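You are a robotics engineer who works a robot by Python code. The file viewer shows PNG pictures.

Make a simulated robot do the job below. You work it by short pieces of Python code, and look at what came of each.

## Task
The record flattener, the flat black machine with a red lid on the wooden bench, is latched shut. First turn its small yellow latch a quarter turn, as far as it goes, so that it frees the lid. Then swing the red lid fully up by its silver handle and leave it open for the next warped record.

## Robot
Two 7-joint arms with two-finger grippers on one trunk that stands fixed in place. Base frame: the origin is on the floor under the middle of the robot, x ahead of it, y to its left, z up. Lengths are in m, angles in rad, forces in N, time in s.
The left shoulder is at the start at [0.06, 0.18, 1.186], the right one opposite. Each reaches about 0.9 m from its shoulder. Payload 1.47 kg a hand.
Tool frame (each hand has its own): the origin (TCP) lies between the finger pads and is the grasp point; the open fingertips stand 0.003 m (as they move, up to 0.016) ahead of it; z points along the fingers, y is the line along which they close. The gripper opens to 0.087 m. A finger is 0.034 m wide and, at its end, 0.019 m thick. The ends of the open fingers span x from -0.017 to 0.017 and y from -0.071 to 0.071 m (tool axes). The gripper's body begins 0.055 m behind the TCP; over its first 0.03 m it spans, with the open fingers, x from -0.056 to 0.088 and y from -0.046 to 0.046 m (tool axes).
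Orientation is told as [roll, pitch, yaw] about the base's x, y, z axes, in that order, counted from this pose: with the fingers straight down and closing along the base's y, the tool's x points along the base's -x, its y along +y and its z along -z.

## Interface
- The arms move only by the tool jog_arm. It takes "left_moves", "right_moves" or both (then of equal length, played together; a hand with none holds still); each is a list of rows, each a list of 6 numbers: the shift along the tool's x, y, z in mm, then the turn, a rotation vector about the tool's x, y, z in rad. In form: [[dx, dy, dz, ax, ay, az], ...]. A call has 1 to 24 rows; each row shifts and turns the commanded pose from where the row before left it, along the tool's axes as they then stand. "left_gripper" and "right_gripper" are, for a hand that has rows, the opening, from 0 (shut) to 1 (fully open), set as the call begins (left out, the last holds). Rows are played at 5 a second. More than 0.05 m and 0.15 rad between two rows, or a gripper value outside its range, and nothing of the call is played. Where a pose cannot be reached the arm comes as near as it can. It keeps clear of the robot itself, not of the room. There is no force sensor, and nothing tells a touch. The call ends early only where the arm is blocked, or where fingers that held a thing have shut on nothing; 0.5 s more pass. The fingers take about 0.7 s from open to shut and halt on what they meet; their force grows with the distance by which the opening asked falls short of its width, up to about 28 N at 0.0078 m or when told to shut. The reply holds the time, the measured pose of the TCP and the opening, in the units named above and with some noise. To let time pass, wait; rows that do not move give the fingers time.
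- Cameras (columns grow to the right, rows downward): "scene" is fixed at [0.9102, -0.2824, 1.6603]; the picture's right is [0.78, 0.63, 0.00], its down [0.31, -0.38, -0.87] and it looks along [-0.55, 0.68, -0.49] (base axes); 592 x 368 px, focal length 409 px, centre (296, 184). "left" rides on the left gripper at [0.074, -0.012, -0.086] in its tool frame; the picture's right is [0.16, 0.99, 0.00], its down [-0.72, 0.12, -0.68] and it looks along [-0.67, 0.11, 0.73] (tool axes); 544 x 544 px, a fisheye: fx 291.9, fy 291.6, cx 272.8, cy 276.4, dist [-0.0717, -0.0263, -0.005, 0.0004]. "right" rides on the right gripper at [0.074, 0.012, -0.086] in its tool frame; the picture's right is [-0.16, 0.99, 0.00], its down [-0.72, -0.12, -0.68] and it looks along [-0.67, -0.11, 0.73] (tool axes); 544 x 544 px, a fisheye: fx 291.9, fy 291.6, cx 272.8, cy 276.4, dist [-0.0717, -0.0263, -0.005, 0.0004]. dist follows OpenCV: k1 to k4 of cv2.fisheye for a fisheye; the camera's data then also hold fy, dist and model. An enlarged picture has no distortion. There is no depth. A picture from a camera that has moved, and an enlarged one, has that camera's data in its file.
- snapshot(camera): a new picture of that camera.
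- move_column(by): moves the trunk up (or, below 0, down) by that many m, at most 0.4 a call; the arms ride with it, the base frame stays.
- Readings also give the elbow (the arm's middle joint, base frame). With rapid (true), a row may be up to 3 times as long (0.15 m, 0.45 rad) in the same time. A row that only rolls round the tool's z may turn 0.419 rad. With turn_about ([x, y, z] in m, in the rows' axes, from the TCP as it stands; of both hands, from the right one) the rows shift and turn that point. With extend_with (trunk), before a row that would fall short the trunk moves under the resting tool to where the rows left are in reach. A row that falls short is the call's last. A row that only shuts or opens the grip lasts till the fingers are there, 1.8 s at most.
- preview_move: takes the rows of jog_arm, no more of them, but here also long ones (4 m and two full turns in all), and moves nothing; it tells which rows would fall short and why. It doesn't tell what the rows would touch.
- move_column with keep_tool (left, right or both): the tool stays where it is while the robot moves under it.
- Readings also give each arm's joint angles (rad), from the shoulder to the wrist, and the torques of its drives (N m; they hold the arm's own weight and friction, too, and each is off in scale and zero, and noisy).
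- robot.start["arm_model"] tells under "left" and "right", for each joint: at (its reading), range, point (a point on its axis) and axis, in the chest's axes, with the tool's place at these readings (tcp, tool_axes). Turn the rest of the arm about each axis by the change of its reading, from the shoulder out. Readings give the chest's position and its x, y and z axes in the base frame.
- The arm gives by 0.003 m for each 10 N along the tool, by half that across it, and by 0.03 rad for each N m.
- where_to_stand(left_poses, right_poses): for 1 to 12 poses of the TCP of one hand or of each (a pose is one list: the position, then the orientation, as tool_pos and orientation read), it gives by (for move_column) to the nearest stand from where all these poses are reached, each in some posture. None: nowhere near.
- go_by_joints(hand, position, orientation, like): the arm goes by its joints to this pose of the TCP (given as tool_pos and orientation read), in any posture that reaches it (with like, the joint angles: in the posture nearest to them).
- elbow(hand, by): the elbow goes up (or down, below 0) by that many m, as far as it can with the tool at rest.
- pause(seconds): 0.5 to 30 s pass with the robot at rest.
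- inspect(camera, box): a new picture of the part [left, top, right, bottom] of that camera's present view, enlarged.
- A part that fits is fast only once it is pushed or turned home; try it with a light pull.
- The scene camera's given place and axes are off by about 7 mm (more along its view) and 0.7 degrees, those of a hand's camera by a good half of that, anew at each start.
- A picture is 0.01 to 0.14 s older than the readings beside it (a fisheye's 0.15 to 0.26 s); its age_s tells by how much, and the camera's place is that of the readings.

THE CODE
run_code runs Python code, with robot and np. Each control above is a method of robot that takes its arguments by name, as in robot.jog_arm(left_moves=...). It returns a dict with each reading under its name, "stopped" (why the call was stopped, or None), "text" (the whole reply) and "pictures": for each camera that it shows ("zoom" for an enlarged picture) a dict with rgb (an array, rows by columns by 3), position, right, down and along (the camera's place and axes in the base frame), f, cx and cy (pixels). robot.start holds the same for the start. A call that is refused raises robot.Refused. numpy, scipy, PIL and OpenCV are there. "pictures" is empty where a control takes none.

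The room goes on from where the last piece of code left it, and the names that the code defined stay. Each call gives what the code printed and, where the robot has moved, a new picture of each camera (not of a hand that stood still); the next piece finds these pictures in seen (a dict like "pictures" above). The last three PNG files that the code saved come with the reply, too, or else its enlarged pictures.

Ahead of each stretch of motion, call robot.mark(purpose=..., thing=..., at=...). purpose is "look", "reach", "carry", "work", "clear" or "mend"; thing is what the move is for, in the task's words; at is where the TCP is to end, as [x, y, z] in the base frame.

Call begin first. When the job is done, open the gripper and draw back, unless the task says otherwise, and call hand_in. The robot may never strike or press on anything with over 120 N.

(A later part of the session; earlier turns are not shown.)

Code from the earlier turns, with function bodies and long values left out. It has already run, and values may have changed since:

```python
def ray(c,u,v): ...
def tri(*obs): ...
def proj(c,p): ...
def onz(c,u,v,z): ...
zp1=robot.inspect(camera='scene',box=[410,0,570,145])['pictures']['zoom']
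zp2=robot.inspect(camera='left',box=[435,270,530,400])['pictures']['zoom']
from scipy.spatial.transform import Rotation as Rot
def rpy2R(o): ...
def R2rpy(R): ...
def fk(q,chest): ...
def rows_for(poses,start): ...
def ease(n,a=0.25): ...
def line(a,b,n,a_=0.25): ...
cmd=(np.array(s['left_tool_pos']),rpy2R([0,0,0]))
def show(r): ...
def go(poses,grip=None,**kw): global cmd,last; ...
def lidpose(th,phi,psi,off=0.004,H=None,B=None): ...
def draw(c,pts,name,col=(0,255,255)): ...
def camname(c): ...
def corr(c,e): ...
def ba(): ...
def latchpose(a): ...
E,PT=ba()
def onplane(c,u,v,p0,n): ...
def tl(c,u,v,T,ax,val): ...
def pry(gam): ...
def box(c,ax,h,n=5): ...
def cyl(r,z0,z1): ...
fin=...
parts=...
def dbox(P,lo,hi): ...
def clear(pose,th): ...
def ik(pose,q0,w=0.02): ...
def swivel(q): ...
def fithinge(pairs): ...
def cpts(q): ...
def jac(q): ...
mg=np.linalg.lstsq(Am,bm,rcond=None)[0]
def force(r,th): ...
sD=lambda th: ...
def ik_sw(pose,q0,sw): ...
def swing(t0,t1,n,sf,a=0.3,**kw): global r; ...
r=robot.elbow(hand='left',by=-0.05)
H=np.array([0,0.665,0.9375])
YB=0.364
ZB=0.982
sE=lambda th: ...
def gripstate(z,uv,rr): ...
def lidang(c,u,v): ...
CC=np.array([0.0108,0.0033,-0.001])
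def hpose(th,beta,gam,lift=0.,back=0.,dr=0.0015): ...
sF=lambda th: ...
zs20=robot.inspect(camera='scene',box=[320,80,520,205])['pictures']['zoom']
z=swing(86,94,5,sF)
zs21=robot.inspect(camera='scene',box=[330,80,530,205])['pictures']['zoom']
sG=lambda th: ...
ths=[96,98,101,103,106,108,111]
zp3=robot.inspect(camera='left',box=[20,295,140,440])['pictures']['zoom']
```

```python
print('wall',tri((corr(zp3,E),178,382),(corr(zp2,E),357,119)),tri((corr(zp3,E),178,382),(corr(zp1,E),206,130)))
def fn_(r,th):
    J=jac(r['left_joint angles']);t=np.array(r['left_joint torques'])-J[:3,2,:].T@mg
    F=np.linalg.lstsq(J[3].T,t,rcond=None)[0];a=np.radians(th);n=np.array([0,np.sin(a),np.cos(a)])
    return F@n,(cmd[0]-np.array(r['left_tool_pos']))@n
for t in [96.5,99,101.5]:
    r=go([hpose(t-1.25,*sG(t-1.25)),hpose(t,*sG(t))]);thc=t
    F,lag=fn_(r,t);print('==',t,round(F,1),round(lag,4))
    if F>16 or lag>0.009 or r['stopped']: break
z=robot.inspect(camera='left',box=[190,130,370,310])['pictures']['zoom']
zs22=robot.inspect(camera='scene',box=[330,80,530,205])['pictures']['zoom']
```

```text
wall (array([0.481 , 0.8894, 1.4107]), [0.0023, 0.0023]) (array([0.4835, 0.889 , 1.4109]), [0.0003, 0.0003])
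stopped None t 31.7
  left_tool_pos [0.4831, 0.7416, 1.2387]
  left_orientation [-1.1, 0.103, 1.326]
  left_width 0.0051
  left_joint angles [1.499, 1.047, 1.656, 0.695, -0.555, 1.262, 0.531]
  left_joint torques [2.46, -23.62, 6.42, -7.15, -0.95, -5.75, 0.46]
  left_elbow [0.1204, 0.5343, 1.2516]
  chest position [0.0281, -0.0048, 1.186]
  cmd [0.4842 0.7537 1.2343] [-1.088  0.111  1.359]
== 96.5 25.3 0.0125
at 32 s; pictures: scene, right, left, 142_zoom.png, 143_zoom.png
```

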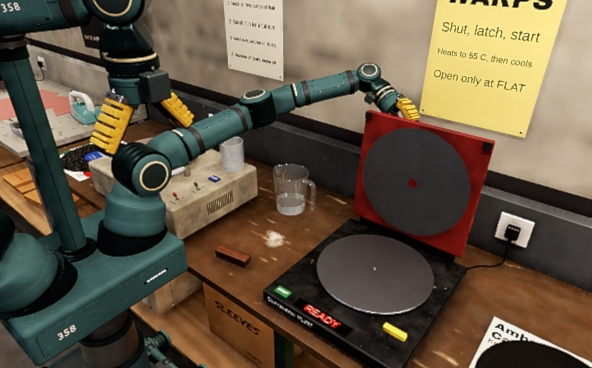

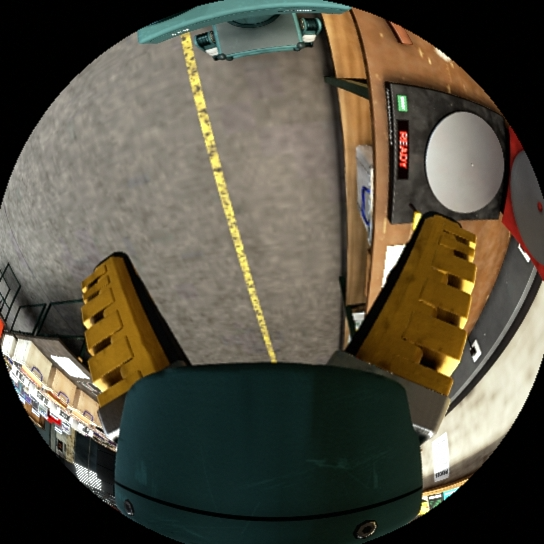

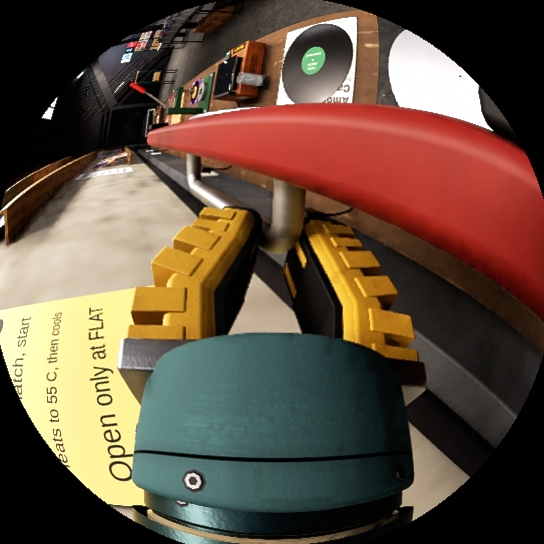

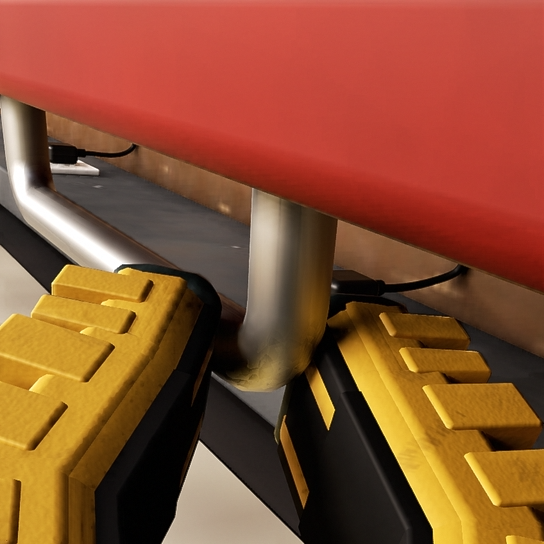

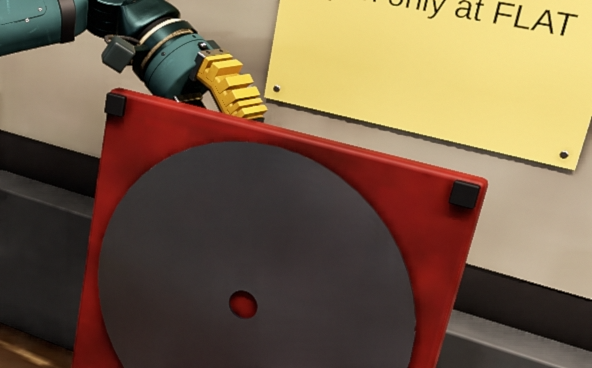

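```python
lidang(zs22,488,180)
rel=hpose(94.4,*sG(96.5))
P0=rel[0];P1=P0+0.11*np.array([-0.87,0.08,0.48]);P3=np.array([0.32,0.56,1.40]);P2=np.array([0.33,0.72,1.38])
path=[((1-t)**3*P0+3*t*(1-t)**2*P1+3*t*t*(1-t)*P2+t**3*P3,rel[1]) for t in ease(12)]
parts['fin']=fin+np.sign(fin[:,1:2])*np.array([0,0.012,0])
cl=[clear(p_,95) for p_ in path];print({k:min(c[k] for c in cl) for k in cl[0]})
pv=robot.preview_move(left_moves=rows_for([rel]+path,cmd));print(pv['text'])
if min(min(c[k] for k in('fin','body','box','cam','wrist','wall')) for c in cl)>=8 and pv['text'].startswith('every'):
    robot.mark(purpose='clear',thing='silver handle',at=[float(v) for v in P3])
    r=go([rel])
    r=go([rel,rel,rel]+path,grip=0.5)
zs23=robot.inspect(camera='scene',box=[330,80,530,205])['pictures']['zoom']
zs24=robot.inspect(camera='scene',box=[250,200,480,368])['pictures']['zoom']
```

```text
scene lid [0.719  0.7043 1.2656] 96.1 0.3304
{'fin': 13, 'body': 22, 'box': 85, 'cam': 15, 'wrist': 74, 'wall': 46, 'd': 0.53, 'd_up': 0.505}
every row is in reach
stopped None t 32.4
  left_tool_pos [0.4828, 0.7414, 1.239]
  left_orientation [-1.09, 0.071, 1.354]
  left_width 0.0051
  left_joint angles [1.553, 1.045, 1.698, 0.798, -0.607, 1.192, 0.571]
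  left_joint torques [-3.3, -22.69, 7.57, -1.0, 0.3, -1.27, 0.22]
  left_elbow [0.1022, 0.5383, 1.2534]
  chest position [0.0303, -0.0014, 1.1851]
  cmd [0.4842 0.7428 1.2373] [-1.081  0.075  1.36 ]
stopped None t 36.3
  left_tool_pos [0.3204, 0.5606, 1.4009]
  left_orientation [-1.077, 0.077, 1.362]
  left_width 0.0456
  left_joint angles [2.262, 0.988, 2.375, 1.651, -0.628, 1.143, 1.119]
  left_joint torques [0.07, -15.08, 9.63, -2.85, 0.6, -0.94, -0.05]
  left_elbow [-0.1079, 0.4795, 1.3123]
  chest position [0.0292, -0.0001, 1.1874]
  cmd [0.32 0.56 1.4 ] [-1.081  0.075  1.36 ]
at 36 s; pictures: scene, right, left, 148_zoom.png, 149_zoom.png
```

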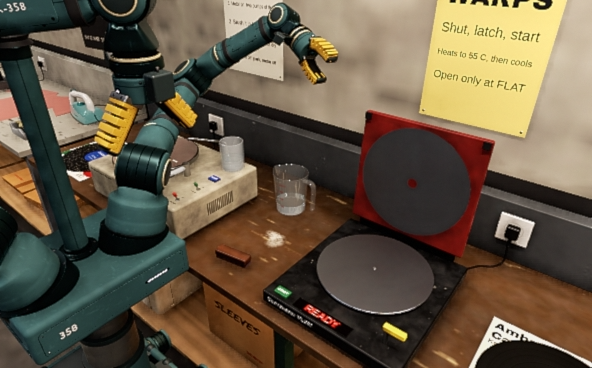

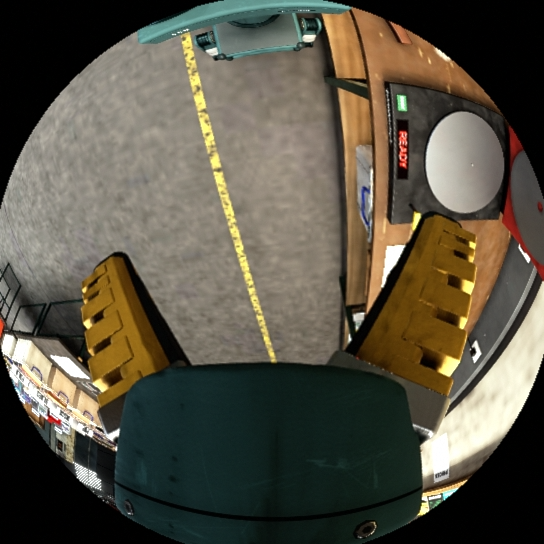

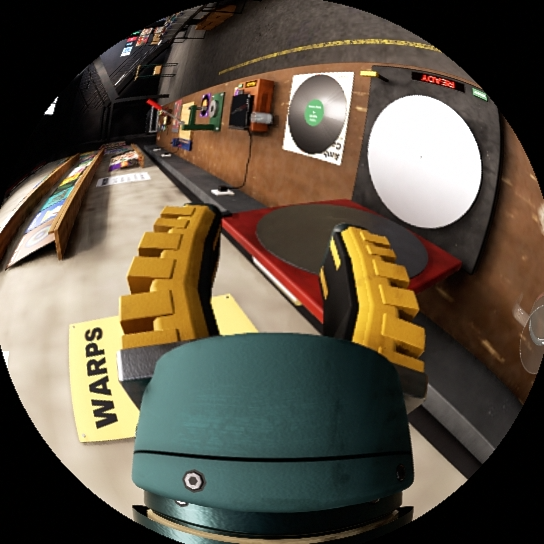

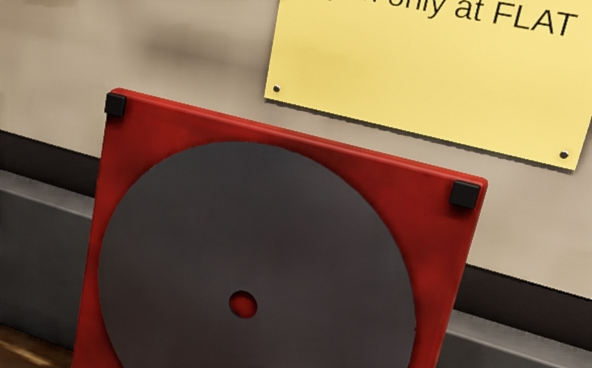

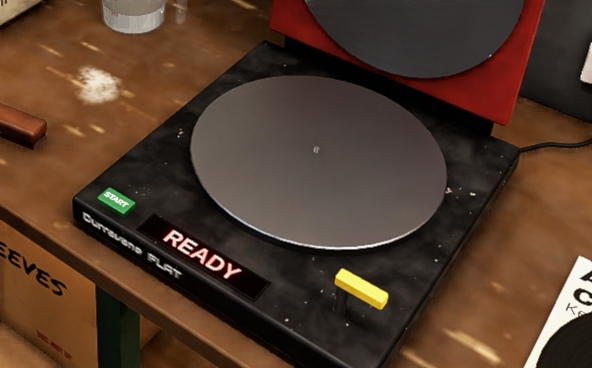

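Request:
hand_in()

```text
Handed in.
```

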